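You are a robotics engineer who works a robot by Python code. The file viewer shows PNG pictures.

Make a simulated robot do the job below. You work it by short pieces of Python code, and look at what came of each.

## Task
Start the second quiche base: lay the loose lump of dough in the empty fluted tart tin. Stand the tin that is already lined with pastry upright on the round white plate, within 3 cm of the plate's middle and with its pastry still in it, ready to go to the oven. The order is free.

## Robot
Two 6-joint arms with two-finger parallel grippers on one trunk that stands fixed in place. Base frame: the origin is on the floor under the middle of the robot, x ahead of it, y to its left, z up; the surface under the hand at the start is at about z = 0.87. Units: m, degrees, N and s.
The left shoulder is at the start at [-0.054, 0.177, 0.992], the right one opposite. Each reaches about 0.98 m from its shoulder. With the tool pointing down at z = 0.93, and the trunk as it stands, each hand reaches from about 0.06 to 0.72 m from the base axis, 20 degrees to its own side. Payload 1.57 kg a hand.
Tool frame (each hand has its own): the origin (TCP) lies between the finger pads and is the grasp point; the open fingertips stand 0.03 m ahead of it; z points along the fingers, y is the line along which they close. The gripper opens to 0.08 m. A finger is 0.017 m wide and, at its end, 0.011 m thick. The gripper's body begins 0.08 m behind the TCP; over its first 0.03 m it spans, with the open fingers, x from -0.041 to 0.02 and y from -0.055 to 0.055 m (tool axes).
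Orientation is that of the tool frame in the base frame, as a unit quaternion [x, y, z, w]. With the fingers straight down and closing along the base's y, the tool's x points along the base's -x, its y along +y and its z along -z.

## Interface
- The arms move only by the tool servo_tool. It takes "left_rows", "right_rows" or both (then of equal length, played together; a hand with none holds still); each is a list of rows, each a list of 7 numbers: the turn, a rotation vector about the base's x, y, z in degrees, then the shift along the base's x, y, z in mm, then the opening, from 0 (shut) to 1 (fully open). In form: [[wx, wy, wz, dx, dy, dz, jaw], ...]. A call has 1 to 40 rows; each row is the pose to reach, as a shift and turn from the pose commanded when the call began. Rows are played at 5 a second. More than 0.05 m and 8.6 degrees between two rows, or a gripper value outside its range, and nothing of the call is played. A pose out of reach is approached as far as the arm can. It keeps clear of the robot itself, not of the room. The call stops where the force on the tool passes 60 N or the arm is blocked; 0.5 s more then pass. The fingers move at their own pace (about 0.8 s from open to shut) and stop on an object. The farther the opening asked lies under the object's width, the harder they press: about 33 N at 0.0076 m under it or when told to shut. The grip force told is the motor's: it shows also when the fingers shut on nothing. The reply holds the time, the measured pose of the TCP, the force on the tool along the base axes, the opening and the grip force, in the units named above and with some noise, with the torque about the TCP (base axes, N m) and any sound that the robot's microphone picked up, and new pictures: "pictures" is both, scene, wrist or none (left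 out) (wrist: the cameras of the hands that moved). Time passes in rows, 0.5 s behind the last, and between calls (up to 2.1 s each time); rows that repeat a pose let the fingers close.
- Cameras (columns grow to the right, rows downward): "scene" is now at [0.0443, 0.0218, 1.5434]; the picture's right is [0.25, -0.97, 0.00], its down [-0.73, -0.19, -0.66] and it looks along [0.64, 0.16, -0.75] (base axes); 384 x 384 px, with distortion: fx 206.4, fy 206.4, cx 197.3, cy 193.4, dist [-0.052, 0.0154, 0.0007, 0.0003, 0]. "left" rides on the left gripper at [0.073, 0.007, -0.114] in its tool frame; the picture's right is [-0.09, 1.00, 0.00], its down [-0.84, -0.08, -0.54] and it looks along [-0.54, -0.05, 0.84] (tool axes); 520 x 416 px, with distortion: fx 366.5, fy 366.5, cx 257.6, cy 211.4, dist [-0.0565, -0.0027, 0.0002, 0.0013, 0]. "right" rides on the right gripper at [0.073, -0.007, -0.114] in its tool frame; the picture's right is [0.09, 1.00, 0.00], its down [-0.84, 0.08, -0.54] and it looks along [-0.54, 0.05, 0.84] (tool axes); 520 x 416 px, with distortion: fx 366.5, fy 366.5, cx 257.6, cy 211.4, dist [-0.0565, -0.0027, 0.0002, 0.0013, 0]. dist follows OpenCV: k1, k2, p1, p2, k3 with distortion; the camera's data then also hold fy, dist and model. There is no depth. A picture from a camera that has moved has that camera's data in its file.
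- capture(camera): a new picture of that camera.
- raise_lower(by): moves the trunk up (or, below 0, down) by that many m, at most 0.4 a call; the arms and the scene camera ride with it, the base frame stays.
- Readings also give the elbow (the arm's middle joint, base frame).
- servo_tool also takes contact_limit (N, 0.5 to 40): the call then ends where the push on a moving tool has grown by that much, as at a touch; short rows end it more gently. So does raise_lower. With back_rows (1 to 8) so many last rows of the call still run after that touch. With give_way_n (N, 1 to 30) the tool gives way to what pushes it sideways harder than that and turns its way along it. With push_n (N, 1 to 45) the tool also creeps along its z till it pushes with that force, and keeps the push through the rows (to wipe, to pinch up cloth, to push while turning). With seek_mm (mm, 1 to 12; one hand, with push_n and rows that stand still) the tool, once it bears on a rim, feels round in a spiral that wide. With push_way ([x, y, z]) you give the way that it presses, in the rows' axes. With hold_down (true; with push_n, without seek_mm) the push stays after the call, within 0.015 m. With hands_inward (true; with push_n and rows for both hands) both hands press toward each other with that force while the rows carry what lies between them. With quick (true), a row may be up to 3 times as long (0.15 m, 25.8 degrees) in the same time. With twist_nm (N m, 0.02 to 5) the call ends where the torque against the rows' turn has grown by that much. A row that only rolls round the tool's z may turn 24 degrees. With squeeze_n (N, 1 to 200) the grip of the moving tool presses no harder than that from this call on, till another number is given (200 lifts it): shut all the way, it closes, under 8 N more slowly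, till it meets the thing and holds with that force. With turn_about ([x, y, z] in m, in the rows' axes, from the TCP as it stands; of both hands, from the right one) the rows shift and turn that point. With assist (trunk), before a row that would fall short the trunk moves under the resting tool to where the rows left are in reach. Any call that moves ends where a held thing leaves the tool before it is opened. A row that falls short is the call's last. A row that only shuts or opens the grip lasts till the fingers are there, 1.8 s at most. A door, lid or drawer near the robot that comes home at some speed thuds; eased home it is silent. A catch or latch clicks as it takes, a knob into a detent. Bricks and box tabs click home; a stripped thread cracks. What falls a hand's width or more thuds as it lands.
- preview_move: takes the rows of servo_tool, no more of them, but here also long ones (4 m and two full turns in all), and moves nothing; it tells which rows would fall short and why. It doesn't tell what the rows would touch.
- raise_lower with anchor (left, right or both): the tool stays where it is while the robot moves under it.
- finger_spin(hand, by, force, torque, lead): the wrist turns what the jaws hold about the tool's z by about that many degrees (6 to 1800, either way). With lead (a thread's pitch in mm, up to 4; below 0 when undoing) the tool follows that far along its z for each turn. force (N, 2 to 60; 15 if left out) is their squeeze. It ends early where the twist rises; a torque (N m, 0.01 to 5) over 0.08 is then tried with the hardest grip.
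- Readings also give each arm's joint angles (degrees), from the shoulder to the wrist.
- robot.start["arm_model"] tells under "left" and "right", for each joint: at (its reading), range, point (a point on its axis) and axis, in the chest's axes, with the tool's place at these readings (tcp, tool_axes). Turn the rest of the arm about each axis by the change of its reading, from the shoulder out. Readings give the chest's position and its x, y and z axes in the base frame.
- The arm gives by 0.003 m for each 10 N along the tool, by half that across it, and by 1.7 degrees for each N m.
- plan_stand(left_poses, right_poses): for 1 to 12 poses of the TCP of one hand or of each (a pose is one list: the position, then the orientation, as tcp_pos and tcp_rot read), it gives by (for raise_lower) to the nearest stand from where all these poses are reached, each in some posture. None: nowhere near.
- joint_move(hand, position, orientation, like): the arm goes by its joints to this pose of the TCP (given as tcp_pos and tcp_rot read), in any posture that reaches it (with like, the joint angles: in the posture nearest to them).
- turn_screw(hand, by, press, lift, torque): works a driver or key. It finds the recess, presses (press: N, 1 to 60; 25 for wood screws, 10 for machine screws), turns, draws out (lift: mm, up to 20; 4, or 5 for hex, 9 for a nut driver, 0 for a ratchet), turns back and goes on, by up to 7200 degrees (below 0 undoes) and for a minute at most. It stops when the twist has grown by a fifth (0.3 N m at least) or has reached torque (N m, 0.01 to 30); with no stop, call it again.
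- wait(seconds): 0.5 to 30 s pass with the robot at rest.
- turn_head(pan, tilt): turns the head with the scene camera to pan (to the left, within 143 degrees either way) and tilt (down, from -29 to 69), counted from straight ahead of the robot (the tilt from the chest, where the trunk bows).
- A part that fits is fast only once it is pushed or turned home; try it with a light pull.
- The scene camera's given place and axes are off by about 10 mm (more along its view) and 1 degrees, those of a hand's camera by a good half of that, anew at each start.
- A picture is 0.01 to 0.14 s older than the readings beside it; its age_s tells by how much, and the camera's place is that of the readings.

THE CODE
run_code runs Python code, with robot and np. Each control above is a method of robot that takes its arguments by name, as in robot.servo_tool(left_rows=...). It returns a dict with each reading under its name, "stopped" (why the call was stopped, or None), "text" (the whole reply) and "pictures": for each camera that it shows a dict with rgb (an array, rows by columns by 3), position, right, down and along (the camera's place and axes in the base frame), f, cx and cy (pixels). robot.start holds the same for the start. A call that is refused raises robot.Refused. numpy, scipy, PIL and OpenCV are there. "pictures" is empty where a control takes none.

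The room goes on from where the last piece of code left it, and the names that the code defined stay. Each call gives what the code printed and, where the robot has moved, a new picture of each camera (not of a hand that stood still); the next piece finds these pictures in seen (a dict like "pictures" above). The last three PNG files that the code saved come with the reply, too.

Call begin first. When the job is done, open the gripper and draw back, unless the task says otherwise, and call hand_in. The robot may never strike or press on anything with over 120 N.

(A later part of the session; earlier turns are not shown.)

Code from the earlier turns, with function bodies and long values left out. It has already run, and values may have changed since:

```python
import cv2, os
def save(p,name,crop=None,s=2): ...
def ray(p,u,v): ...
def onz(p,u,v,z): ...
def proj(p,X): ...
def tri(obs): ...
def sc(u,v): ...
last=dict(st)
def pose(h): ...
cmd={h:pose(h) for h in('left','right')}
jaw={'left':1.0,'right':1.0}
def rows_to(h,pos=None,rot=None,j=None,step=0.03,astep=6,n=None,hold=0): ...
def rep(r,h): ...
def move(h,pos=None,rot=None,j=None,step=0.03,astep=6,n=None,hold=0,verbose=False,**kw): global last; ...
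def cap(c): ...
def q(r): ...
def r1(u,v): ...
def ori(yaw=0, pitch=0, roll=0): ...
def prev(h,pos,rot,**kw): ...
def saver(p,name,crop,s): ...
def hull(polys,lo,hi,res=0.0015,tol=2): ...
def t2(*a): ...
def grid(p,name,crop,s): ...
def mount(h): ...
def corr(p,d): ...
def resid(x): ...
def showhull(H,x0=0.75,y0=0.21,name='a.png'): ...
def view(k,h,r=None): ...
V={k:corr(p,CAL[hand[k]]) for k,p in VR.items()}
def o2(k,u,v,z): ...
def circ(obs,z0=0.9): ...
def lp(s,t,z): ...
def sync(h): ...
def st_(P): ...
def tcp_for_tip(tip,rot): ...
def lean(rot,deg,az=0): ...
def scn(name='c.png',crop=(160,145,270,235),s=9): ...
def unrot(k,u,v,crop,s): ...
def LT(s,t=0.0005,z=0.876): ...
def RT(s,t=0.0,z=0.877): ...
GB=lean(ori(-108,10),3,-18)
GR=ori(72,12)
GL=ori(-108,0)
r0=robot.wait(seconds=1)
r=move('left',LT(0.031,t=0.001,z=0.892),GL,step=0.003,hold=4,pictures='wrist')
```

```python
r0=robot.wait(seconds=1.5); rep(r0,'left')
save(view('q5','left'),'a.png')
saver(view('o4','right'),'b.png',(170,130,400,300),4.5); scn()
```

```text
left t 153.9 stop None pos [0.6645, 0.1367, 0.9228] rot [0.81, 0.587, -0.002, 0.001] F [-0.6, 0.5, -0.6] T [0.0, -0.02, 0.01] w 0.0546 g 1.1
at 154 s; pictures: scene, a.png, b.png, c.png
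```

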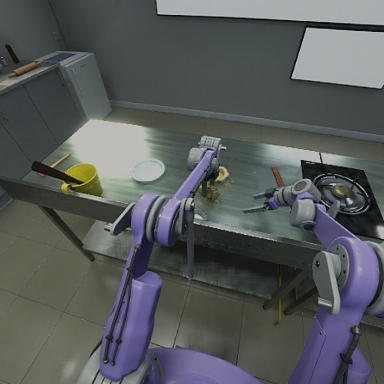

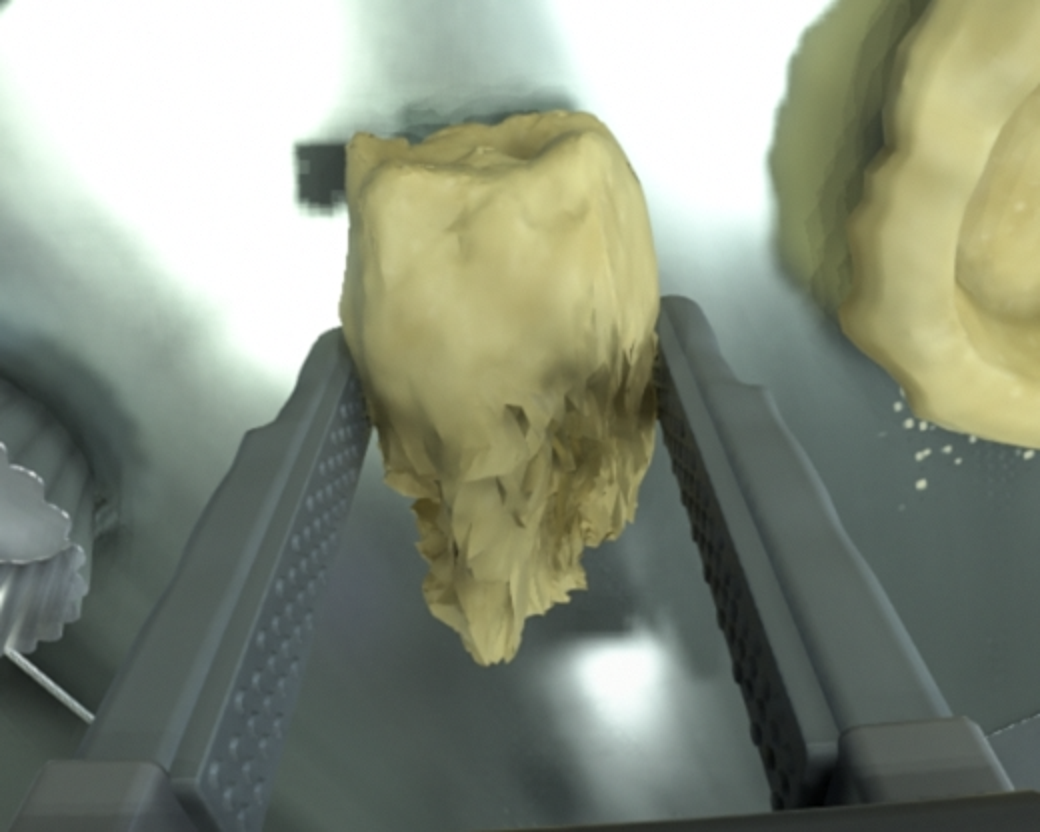

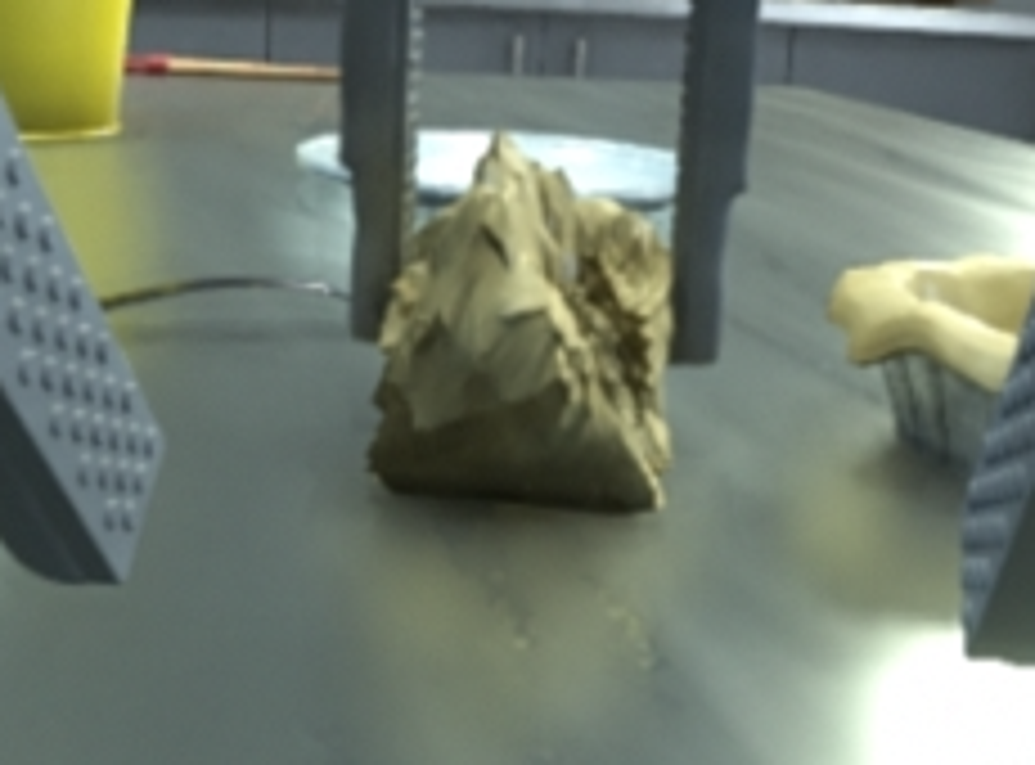

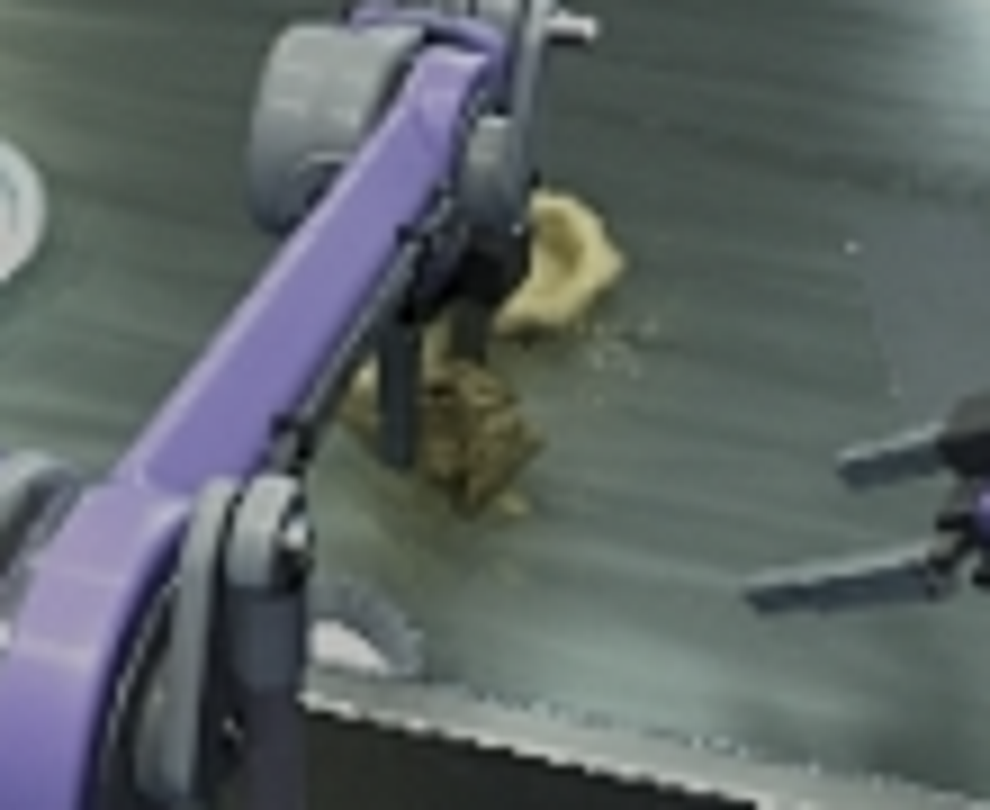

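```python
move('left',LT(0.031,t=0.001,z=0.880),GL,step=0.004,hold=0)
move('left',j=1.0,n=1,hold=3)
move('left',LT(0.031,t=0.001,z=0.96),GL,step=0.02,hold=0)
r=move('left',[0.645,0.10,1.0],ori(-108,-20),j=1.0,pictures='wrist',hold=2)
save(view('o1','left',r),'a.png')
saver(view('o2','right'),'b.png',(170,130,400,300),4.5)
def ymask(p):
    im=np.asarray(p['rgb']).astype(float)
    return ((im[...,0]-im[...,2]>28)&(im[...,0]>im[...,1]-6)).astype(np.uint8)
def blob(p,u,v):
    m=cv2.morphologyEx(ymask(p),cv2.MORPH_OPEN,np.ones((3,3),np.uint8))
    n,lab=cv2.connectedComponents(m); l=lab[v,u]
    c=max(cv2.findContours((lab==l).astype(np.uint8),cv2.RETR_EXTERNAL,cv2.CHAIN_APPROX_NONE)[0],key=len)
    return cv2.approxPolyDP(c,2,True)[:,0]
for u,v in blob(V['o1'],265,100): print(u*2,v*2,st_(onz(V['o1'],u,v,0.887)))
```

```text
left t 155.0 stop None pos [0.6656, 0.1371, 0.9111] rot [0.81, 0.587, -0.002, 0.001] F [-0.5, -0.3, 1.4] T [-0.01, -0.01, 0.0] w 0.0547 g 1.2
left t 156.4 stop None pos [0.6655, 0.1371, 0.9107] rot [0.81, 0.587, -0.002, 0.001] F [-0.1, -0.5, 0.4] T [-0.03, 0.02, -0.03] w 0.0797 g 0.1
left t 157.6 stop None pos [0.664, 0.1368, 0.9902] rot [0.81, 0.587, -0.002, 0.001] F [0.5, -0.4, 0.7] T [-0.01, -0.04, 0.0] w 0.0797 g 0.1
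left t 158.8 stop None pos [0.6443, 0.0996, 1.0025] rot [0.797, 0.579, 0.142, -0.103] F [0.0, 0.3, 0.3] T [0.02, 0.03, -0.05] w 0.0797 g 0.1
472 62 s 0.0793 t -0.0144 z 0.8870
450 80 s 0.0748 t -0.0217 z 0.8870
450 116 s 0.0643 t -0.0228 z 0.8870
434 150 s 0.0548 t -0.0289 z 0.8870
448 296 s 0.0096 t -0.0295 z 0.8870
476 308 s 0.0049 t -0.0209 z 0.8870
464 338 s -0.0044 t -0.0258 z 0.8870
464 354 s -0.0096 t -0.0264 z 0.8870
486 380 s -0.0189 t -0.0201 z 0.8870
496 370 s -0.0158 t -0.0165 z 0.8870
510 378 s -0.0189 t -0.0121 z 0.8870
508 386 s -0.0215 t -0.0130 z 0.8870
566 388 s -0.0239 t 0.0060 z 0.8870
580 396 s -0.0270 t 0.0103 z 0.8870
590 386 s -0.0239 t 0.0139 z 0.8870
584 372 s -0.0191 t 0.0123 z 0.8870
594 348 s -0.0115 t 0.0161 z 0.8870
626 352 s -0.0137 t 0.0264 z 0.8870
618 326 s -0.0051 t 0.0243 z 0.8870
630 314 s -0.0016 t 0.0284 z 0.8870
626 276 s 0.0106 t 0.0279 z 0.8870
634 244 s 0.0203 t 0.0310 z 0.8870
626 122 s 0.0572 t 0.0309 z 0.8870
612 84 s 0.0687 t 0.0274 z 0.8870
582 52 s 0.0788 t 0.0191 z 0.8870
526 68 s 0.0759 t 0.0018 z 0.8870
at 159 s; pictures: scene, left, a.png, b.png
```

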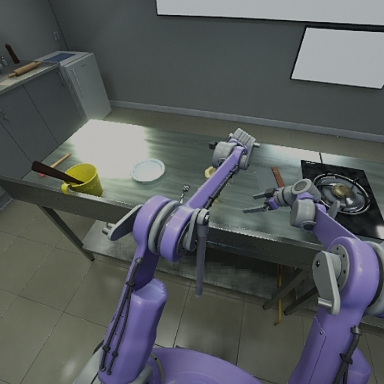

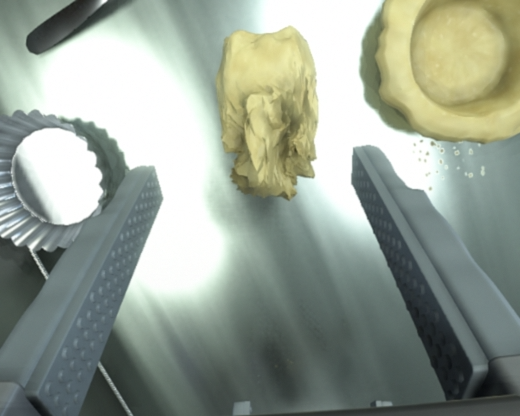

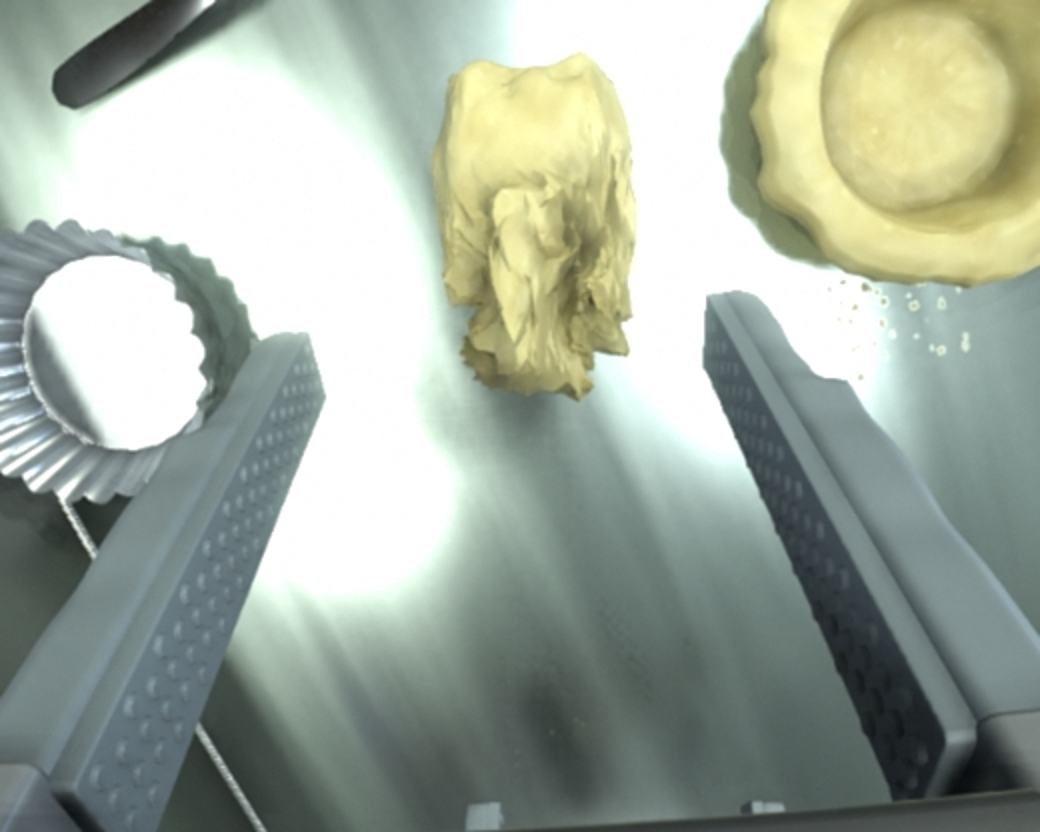

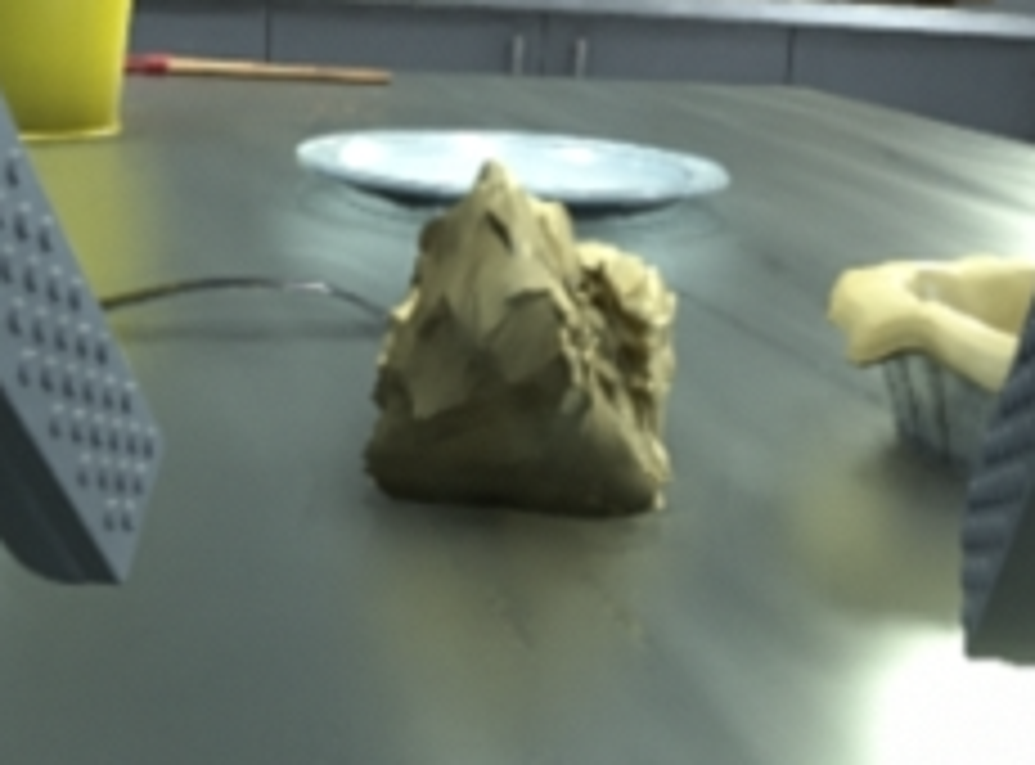

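```python
GB=lean(ori(-108,8),3,-18); GR=ori(72,10)
def BT(s,z=0.876): return tcp_for_tip(lp(s,0,z),GB)
move('left',BT(0.096,0.95),GB,j=0.15,hold=5,squeeze_n=200)
move('left',BT(0.096),GB,step=0.006,contact_limit=4)
move('right',RT(-0.055,z=0.885),GR,j=0.15,step=0.02,hold=1)
move('right',RT(-0.036),GR,step=0.004,hold=0,contact_limit=4)
move('left',BT(0.082),GB,step=0.003)
move('right',RT(-0.020),GR,step=0.003,contact_limit=10)
move('left',BT(0.070),GB,step=0.003,contact_limit=10)
prev('right',RT(-0.008),GR)
move('right',RT(-0.008),GR,step=0.003,hold=6,contact_limit=10)
save(view('q3','left'),'c.png')
move('right',RT(-0.045,z=0.885),GR,step=0.006,hold=0)
move('right',[0.61,-0.07,0.94],ori(68,42),j=1.0,step=0.025)
move('left',BT(0.090,0.882),GB,step=0.005)
move('left',BT(0.090,0.97),GB,step=0.025)
r=move('left',[0.645,0.10,1.0],ori(-108,-20),j=1.0,pictures='wrist',hold=2)
save(view('o1','left',r),'a.png')
saver(view('o2','right'),'b.png',(170,130,400,300),4.5)
for u,v in blob(V['o1'],265,100): print(u*2,v*2,st_(onz(V['o1'],u,v,0.887)))
```

```text
left t 160.9 stop None pos [0.6841, 0.202, 0.9807] rot [0.807, 0.586, -0.04, 0.064] F [0.0, 0.1, 0.3] T [0.0, -0.02, 0.01] w 0.0116 g 0.0
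left t 164.4 stop None pos [0.6846, 0.2022, 0.9067] rot [0.807, 0.586, -0.04, 0.064] F [0.6, 0.3, 0.0] T [-0.02, 0.0, -0.02] w 0.0116 g 0.1
right t 166.4 stop None pos [0.6359, 0.0518, 0.9161] rot [-0.585, 0.806, 0.049, 0.073] F [0.2, 0.1, 0.7] T [-0.01, 0.0, -0.02] w 0.0122 g 0.1
right t 168.0 stop None pos [0.6413, 0.0704, 0.9084] rot [-0.585, 0.806, 0.049, 0.074] F [-0.9, 0.0, 0.3] T [0.02, 0.01, 0.0] w 0.0122 g 0.0
left t 169.2 stop None pos [0.6798, 0.1899, 0.9066] rot [0.807, 0.586, -0.04, 0.064] F [-0.4, -0.2, -0.3] T [0.0, 0.01, -0.02] w 0.0116 g 0.1
right t 170.7 stop None pos [0.6467, 0.0843, 0.9081] rot [-0.585, 0.806, 0.049, 0.073] F [0.2, -1.8, -0.1] T [-0.01, 0.02, 0.0] w 0.0122 g 0.7
left t 172.1 stop None pos [0.6765, 0.1791, 0.9062] rot [0.807, 0.587, -0.039, 0.062] F [1.1, 2.1, 0.6] T [0.09, -0.01, -0.01] w 0.0117 g 0.4
every row is in reach
right t 174.5 stop None pos [0.6495, 0.0942, 0.9095] rot [-0.585, 0.806, 0.048, 0.073] F [-1.0, -3.7, -0.2] T [-0.04, -0.01, -0.03] w 0.0122 g 0.6
right t 176.4 stop None pos [0.6393, 0.061, 0.9151] rot [-0.585, 0.806, 0.049, 0.074] F [0.3, -0.6, -0.5] T [-0.03, -0.02, 0.0] w 0.0121 g 0.0
right t 178.1 stop None pos [0.6089, -0.0704, 0.9428] rot [-0.522, 0.773, 0.198, 0.302] F [-0.5, -0.1, 0.4] T [-0.01, 0.03, -0.02] w 0.08 g 0.0
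left t 179.5 stop None pos [0.683, 0.1978, 0.9131] rot [0.807, 0.586, -0.04, 0.063] F [0.7, -0.7, 0.4] T [0.01, 0.03, 0.01] w 0.0116 g 0.0
left t 180.7 stop None pos [0.681, 0.1977, 1.0008] rot [0.806, 0.587, -0.04, 0.062] F [0.3, 0.1, 0.0] T [0.0, -0.01, -0.02] w 0.0116 g 0.1
left t 182.4 stop None pos [0.6449, 0.0986, 1.0027] rot [0.797, 0.578, 0.142, -0.103] F [0.2, 0.0, -0.7] T [0.02, 0.0, -0.01] w 0.0798 g 0.0
602 84 s 0.0669 t 0.0254 z 0.8870
456 96 s 0.0680 t -0.0192 z 0.8870
442 108 s 0.0650 t -0.0239 z 0.8870
418 154 s 0.0522 t -0.0329 z 0.8870
416 186 s 0.0427 t -0.0347 z 0.8870
432 282 s 0.0126 t -0.0332 z 0.8870
456 286 s 0.0106 t -0.0256 z 0.8870
448 322 s -0.0006 t -0.0295 z 0.8870
452 332 s -0.0040 t -0.0286 z 0.8870
468 340 s -0.0071 t -0.0237 z 0.8870
498 340 s -0.0080 t -0.0139 z 0.8870
538 352 s -0.0131 t -0.0013 z 0.8870
556 348 s -0.0123 t 0.0047 z 0.8870
570 356 s -0.0154 t 0.0090 z 0.8870
580 350 s -0.0137 t 0.0124 z 0.8870
578 334 s -0.0085 t 0.0121 z 0.8870
596 316 s -0.0032 t 0.0184 z 0.8870
630 328 s -0.0081 t 0.0290 z 0.8870
628 306 s -0.0010 t 0.0288 z 0.8870
638 300 s 0.0007 t 0.0321 z 0.8870
636 266 s 0.0114 t 0.0322 z 0.8870
650 230 s 0.0221 t 0.0372 z 0.8870
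654 198 s 0.0318 t 0.0391 z 0.8870
640 128 s 0.0530 t 0.0361 z 0.8870
624 100 s 0.0616 t 0.0318 z 0.8870
at 182 s; pictures: scene, c.png, a.png, b.png
```

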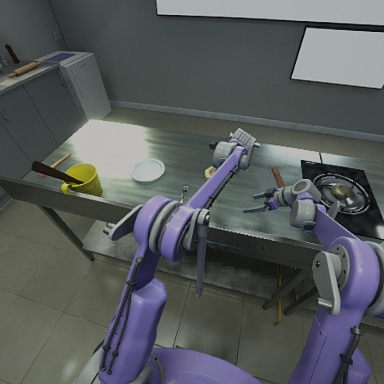

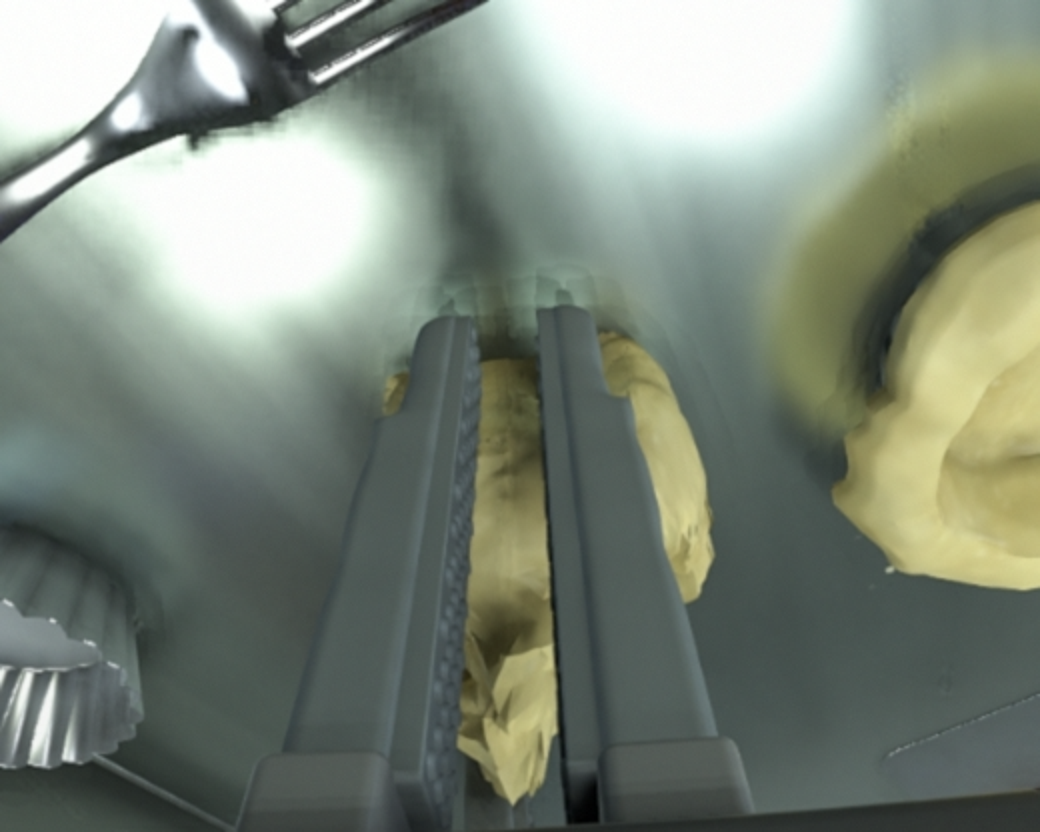

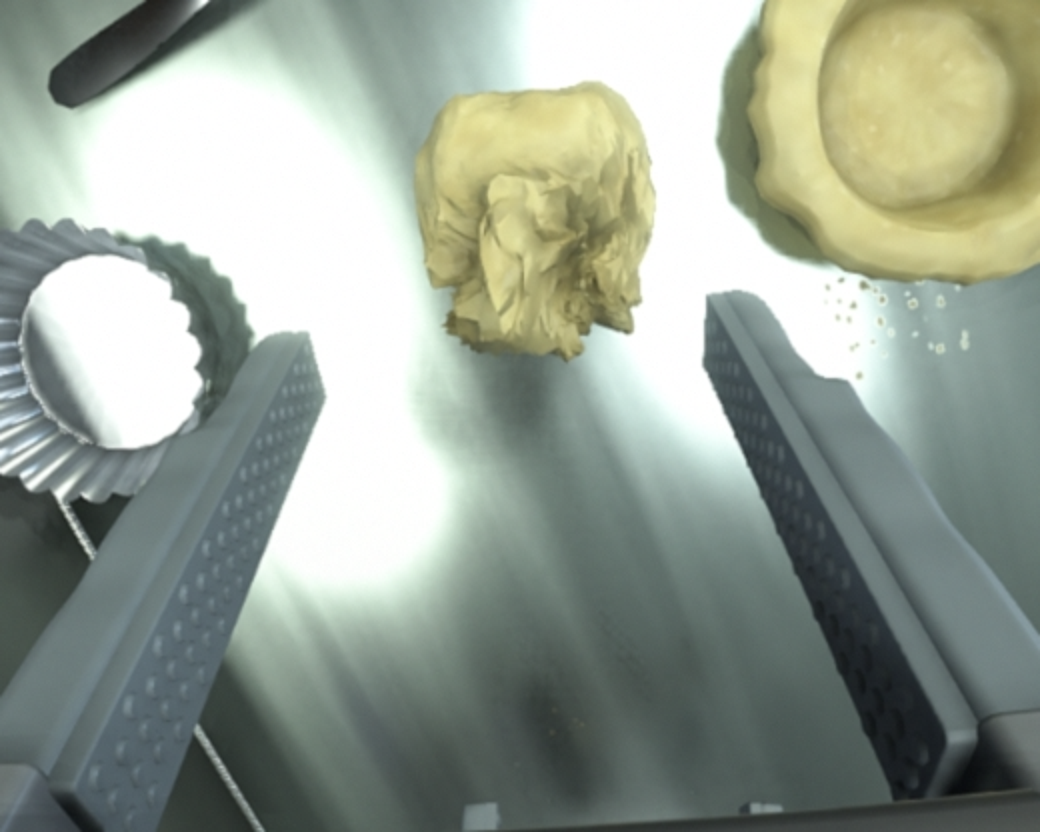

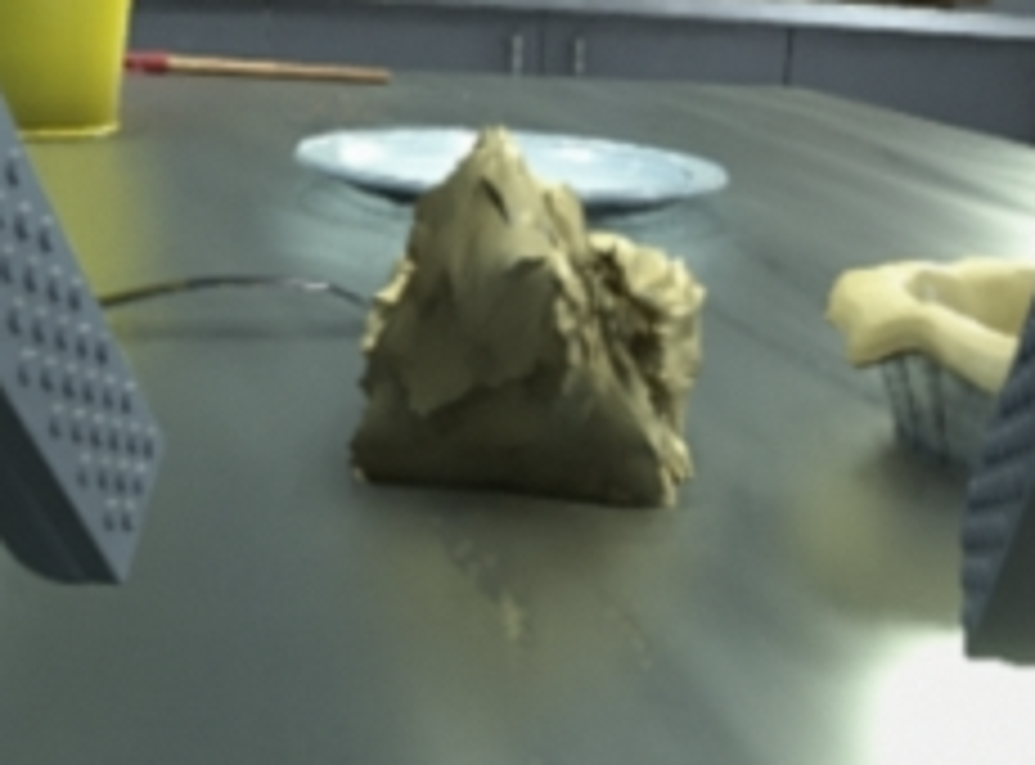

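```python
GL=ori(-18,0)
move('left',LT(0.028,0.002,0.965),GL,j=1.0,hold=1)
r=move('left',LT(0.028,0.002,0.915),GL,step=0.008,hold=1,contact_limit=3,pictures='wrist')
save(view('r1','left',r),'a.png')
saver(view('o3','right'),'b.png',(170,130,400,300),4.5)
```

```text
left t 186.1 stop None pos [0.6653, 0.1334, 0.9963] rot [0.158, 0.988, 0.002, -0.002] F [0.5, -0.2, 0.7] T [-0.02, 0.0, -0.01] w 0.0798 g 0.0
left t 188.6 stop None pos [0.6658, 0.1327, 0.9453] rot [0.158, 0.987, 0.002, -0.002] F [-0.3, -0.3, 0.1] T [-0.01, 0.01, -0.02] w 0.0798 g 0.0
at 189 s; pictures: scene, left, a.png, b.png
```

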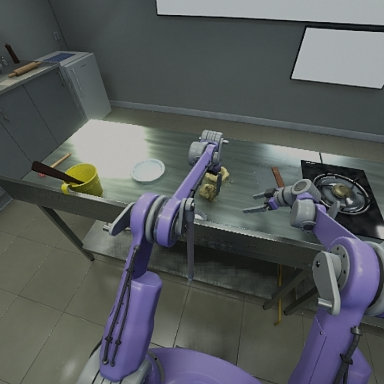

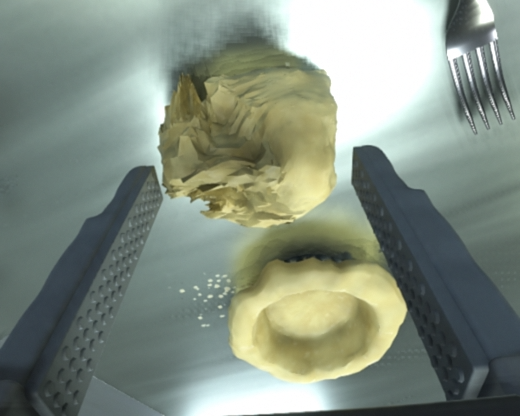

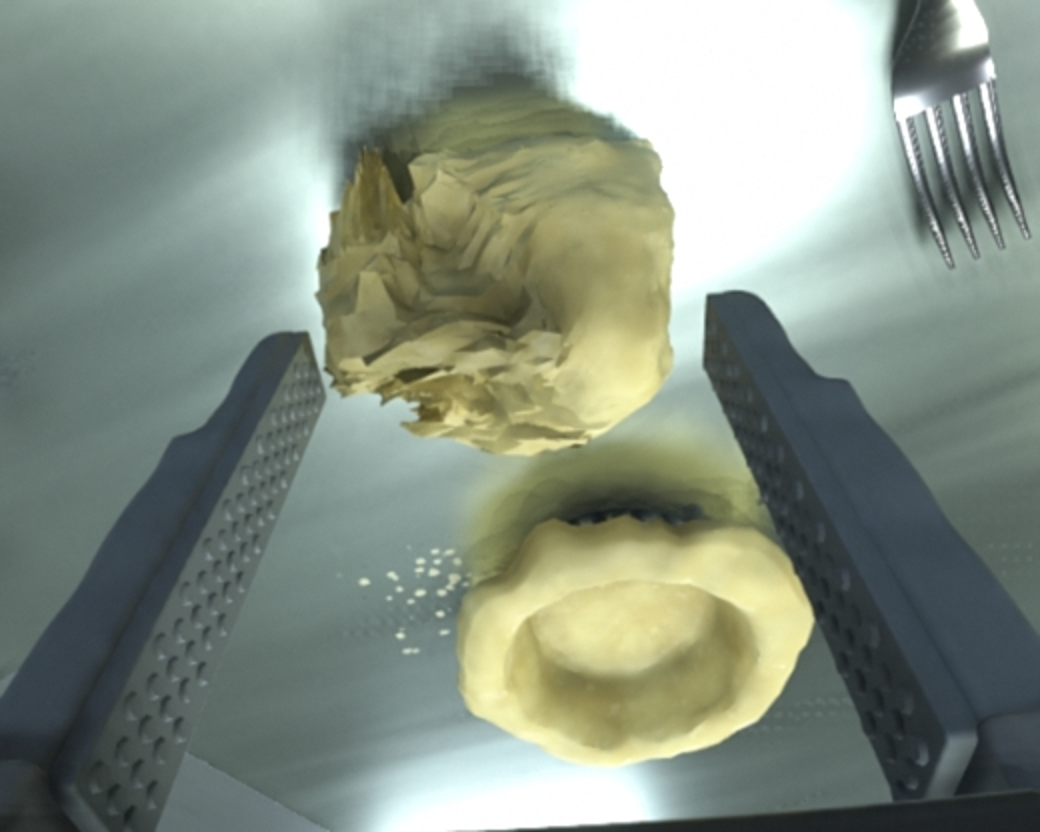

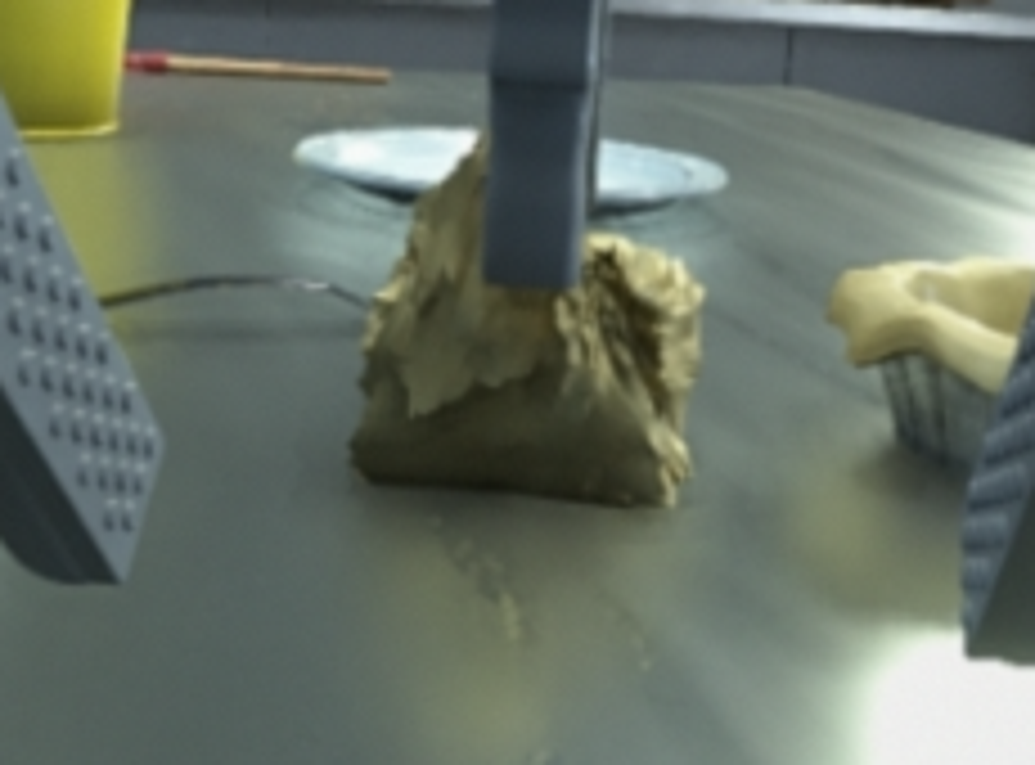

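```python
r=move('left',LT(0.028,0.001,0.8745),GL,step=0.005,hold=0,contact_limit=4)
r=move('left',j=0.60,n=1,hold=2,squeeze_n=10)
r=move('left',LT(0.028,0.001,0.896),GL,step=0.006,hold=1,pictures='wrist')
save(view('r2','left',r),'a.png')
saver(view('o3','right'),'b.png',(170,130,400,300),4.5)
```

```text
left t 190.8 stop None pos [0.6651, 0.1344, 0.9049] rot [0.158, 0.987, 0.002, -0.002] F [0.1, 0.5, 0.1] T [0.06, -0.02, 0.0] w 0.0798 g 0.1
left t 194.6 stop None pos [0.6636, 0.1333, 0.9044] rot [0.157, 0.988, -0.001, -0.001] F [0.6, 0.7, 1.8] T [-0.05, 0.0, -0.01] w 0.0494 g 4.4
left t 195.7 stop None pos [0.6641, 0.1332, 0.9266] rot [0.157, 0.988, -0.001, -0.001] F [0.3, -0.2, -1.9] T [0.02, -0.01, -0.01] w 0.0492 g 2.6
at 196 s; pictures: scene, left, a.png, b.png
```

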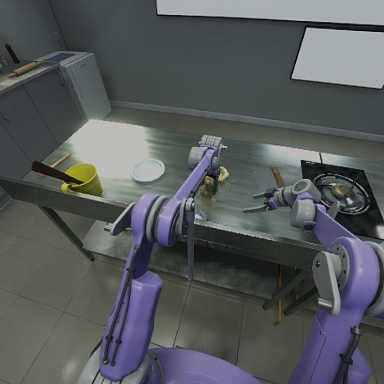

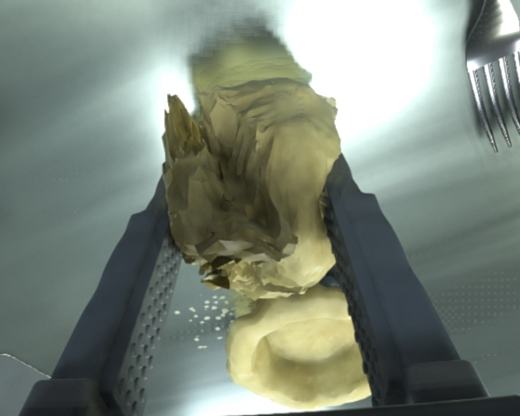

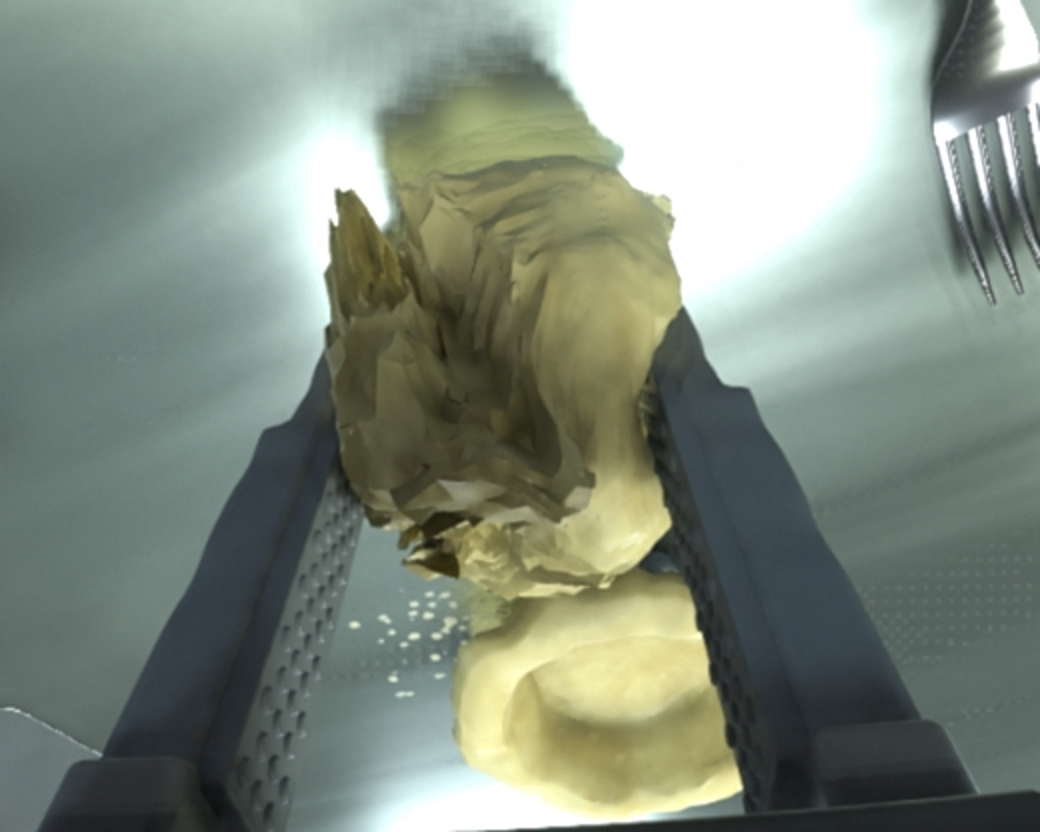

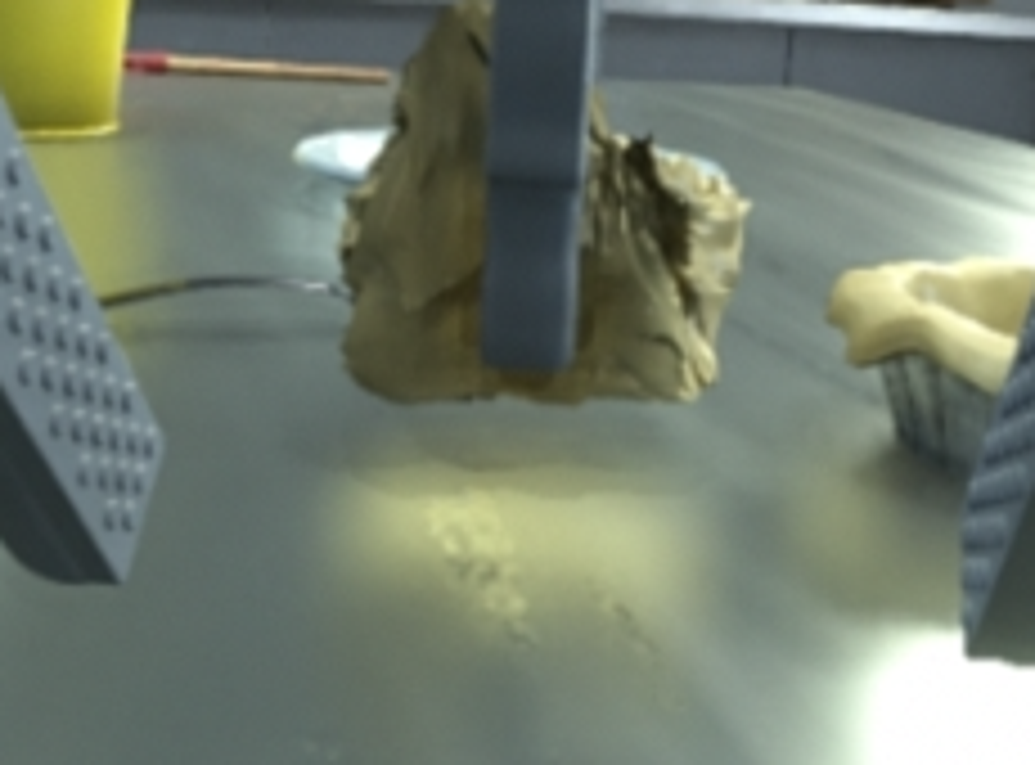

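```python
TIN=np.array([0.5065,0.155,0])
def move_path(h,wps,rot=None,**kw):
    # wps: list of (pos, jaw, nrows)
    p0,r0=cmd[h]; rows=[]; pp=p0
    for pos,j,n in wps:
        pos=np.array(pos,float)
        for i in range(1,n+1):
            d=(pp+(pos-pp)*i/n-p0)*1000; rows.append([0,0,0,*map(float,d),float(j)])
        pp=pos
    r=robot.servo_tool(**{h+'_rows':rows},**kw); last.update(r); jaw[h]=wps[-1][1]
    if r['stopped']: cmd[h]=pose(h); print(r['text'])
    else: cmd[h]=(pp,r0)
    rep(r,h); return r
P0=cmd['left'][0]
wps=[([P0[0]-0.01,P0[1],0.948],0.55,3),([TIN[0],TIN[1],0.948],0.55,8),([TIN[0],TIN[1],0.936],0.55,2)]
r=move_path('left',wps,pictures='wrist')
if r['stopped']: r=move_path('left',wps[1:],pictures='wrist')
save(view('r3','left',r),'a.png')
saver(view('o4','right'),'b.png',(330,130,520,300),5)
```

```text
clock: 198.4
left_tcp_pos: [0.5206, 0.1529, 0.9499]
left_tcp_rot: [0.156, 0.988, -0.002, 0.001]
left_contact_force: [-0.2, 0.6, -0.9]
left_wrist_torque: [0.0, -0.01, 0.01]
left_grip_width: 0.0498
left_grasp_force: 1.0
left_joint angles: [-2.5, 25.7, 0.0, 116.9, 0.0, 85.6, -15.5]
left_elbow: [0.1527, 0.169, 1.3414]
right_tcp_pos: [0.6105, -0.0697, 0.9409]
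right_tcp_rot: [-0.523, 0.773, 0.198, 0.3]
right_contact_force: [-0.4, 0.2, 0.0]
right_wrist_torque: [-0.01, 0.0, -0.04]
right_grip_width: 0.08
right_grasp_force: 0.1
right_joint angles: [2.9, 36.4, 0.0, 123.0, 41.5, 73.6, -78.8]
right_elbow: [0.2001, -0.1871, 1.3038]
left joints allow a turn about the tool's z of: [150.0, -180.0]
trunk travel left (down, up): [-0.323, 0.004]
chest position: [-0.0508, 0.0004, 1.0457]
chest axes: [[0.9971, 0.0, -0.0761], [0.0, 1.0, 0.0], [0.0761, 0.0, 0.9971]]
head pan, tilt: [14.3, 48.7]
stopped in row 12 (left hand): the held thing left the tool; the commanded pose is now the measured one
left t 198.4 stop stopped in row 12 (left hand): the held thing left the tool; the commanded pose is now the measured one pos [0.5206, 0.1529, 0.9499] rot [0.156, 0.988, -0.002, 0.001] F [-0.2, 0.6, -0.9] T [0.0, -0.01, 0.01] w 0.0498 g 1.0
left t 200.8 stop None pos [0.5055, 0.1548, 0.9369] rot [0.156, 0.988, -0.002, 0.001] F [1.3, -0.1, 4.6] T [-0.01, -0.07, 0.0] w 0.0445 g 1.9
at 201 s; pictures: scene, left, a.png, b.png
```

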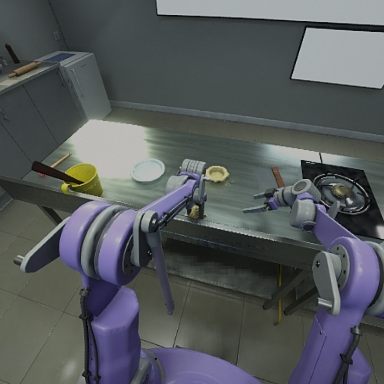

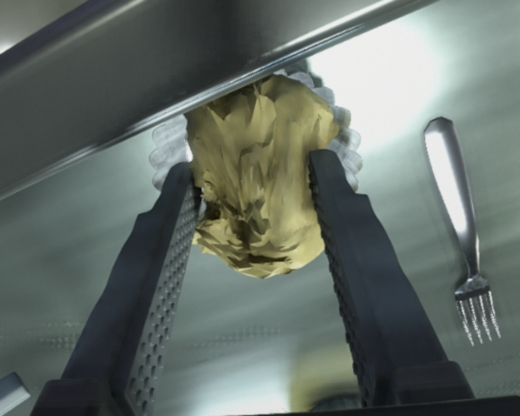

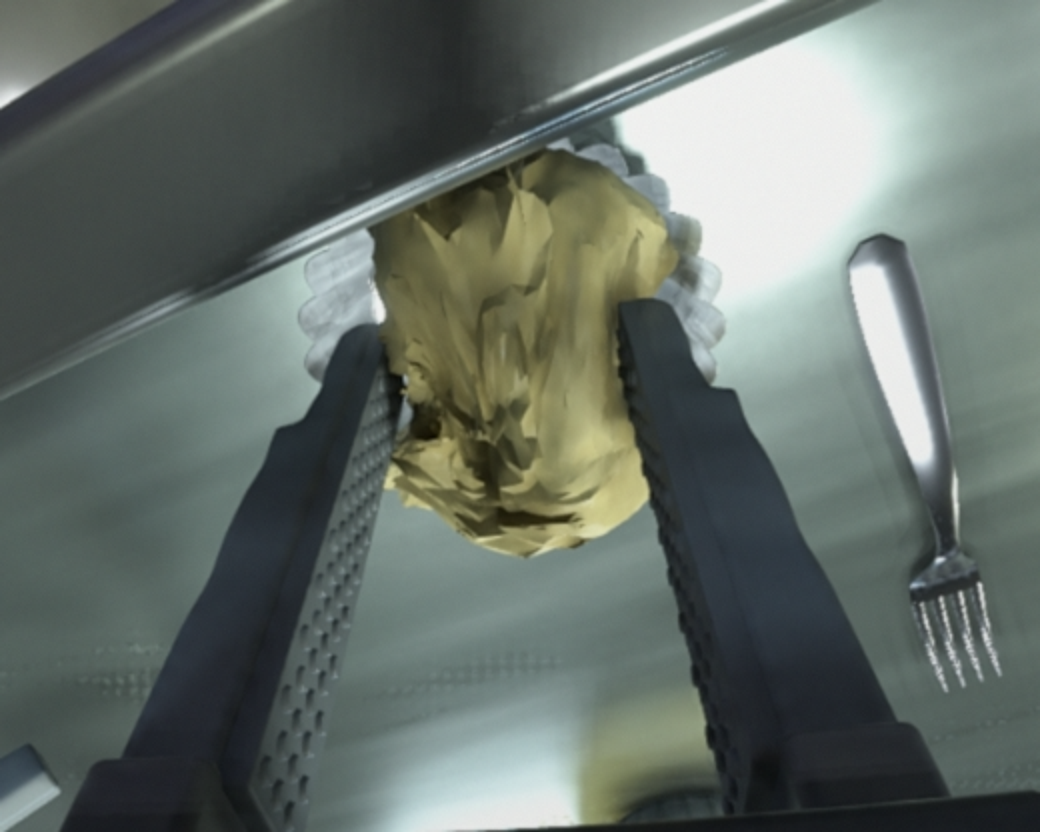

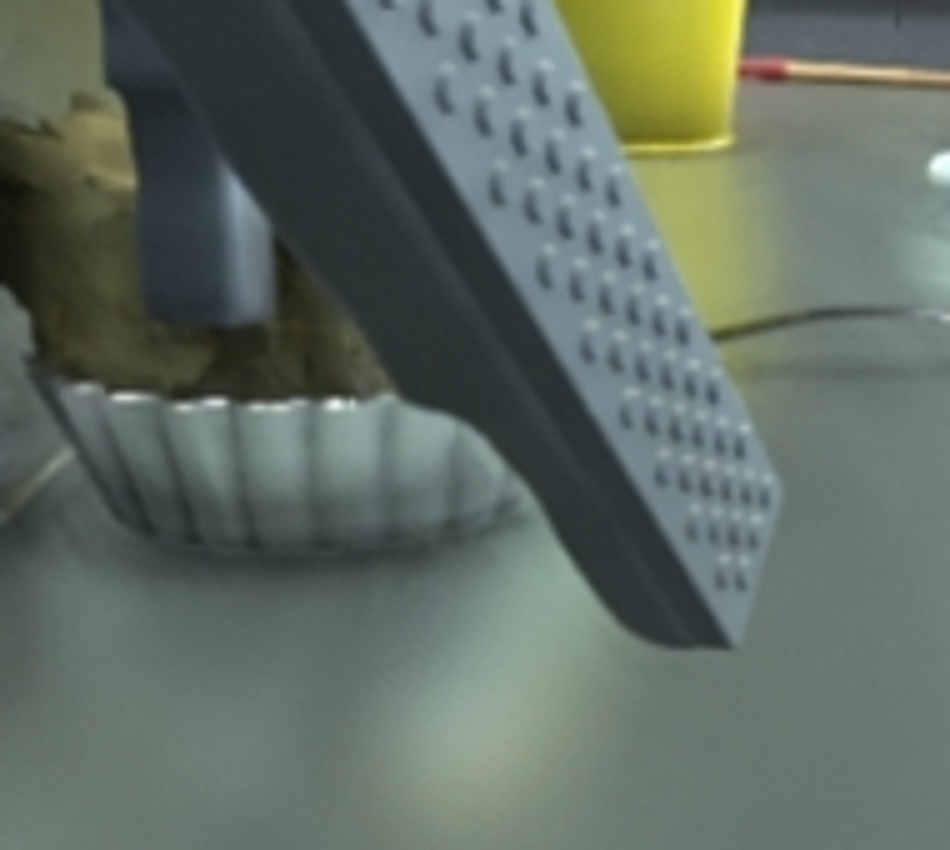

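```python
move('left',j=0.9,n=1,hold=3)
r=move('left',[TIN[0]+0.003,TIN[1],1.02],step=0.015,hold=0)
r=move('left',[0.55,0.155,1.04],ori(0,-22),j=1.0,hold=1,pictures='wrist')
save(view('s1','left',r),'a.png')
move('right',[0.60,-0.03,0.96],ori(95,35),step=0.02)
r=move('right',[0.56,0.0,0.945],ori(105,35),step=0.02,hold=1,pictures='wrist')
saver(view('s2','right',r),'b.png',(150,100,410,300),4)
```

```text
left t 203.0 stop None pos [0.5067, 0.1536, 0.9377] rot [0.156, 0.988, -0.002, 0.001] F [-0.5, -0.2, 0.0] T [0.0, -0.03, -0.01] w 0.0725 g 0.0
left t 204.6 stop None pos [0.5078, 0.1551, 1.0194] rot [0.156, 0.988, -0.002, 0.001] F [-0.3, 0.3, 0.1] T [0.03, 0.0, -0.01] w 0.0725 g 0.0
left t 206.1 stop None pos [0.5501, 0.1547, 1.0395] rot [0.003, 0.981, 0.001, -0.194] F [-0.9, -0.3, -0.3] T [0.0, 0.01, -0.03] w 0.0799 g 0.0
right t 207.5 stop None pos [0.5992, -0.0293, 0.962] rot [0.703, -0.645, -0.219, -0.205] F [-0.1, 0.5, -0.1] T [0.02, -0.03, 0.01] w 0.08 g 0.1
right t 208.6 stop None pos [0.5589, 0.0006, 0.9472] rot [0.756, -0.58, -0.236, -0.187] F [0.2, -0.2, -0.5] T [0.01, 0.01, 0.02] w 0.08 g 0.0
at 209 s; pictures: scene, right, left, a.png, b.png
```

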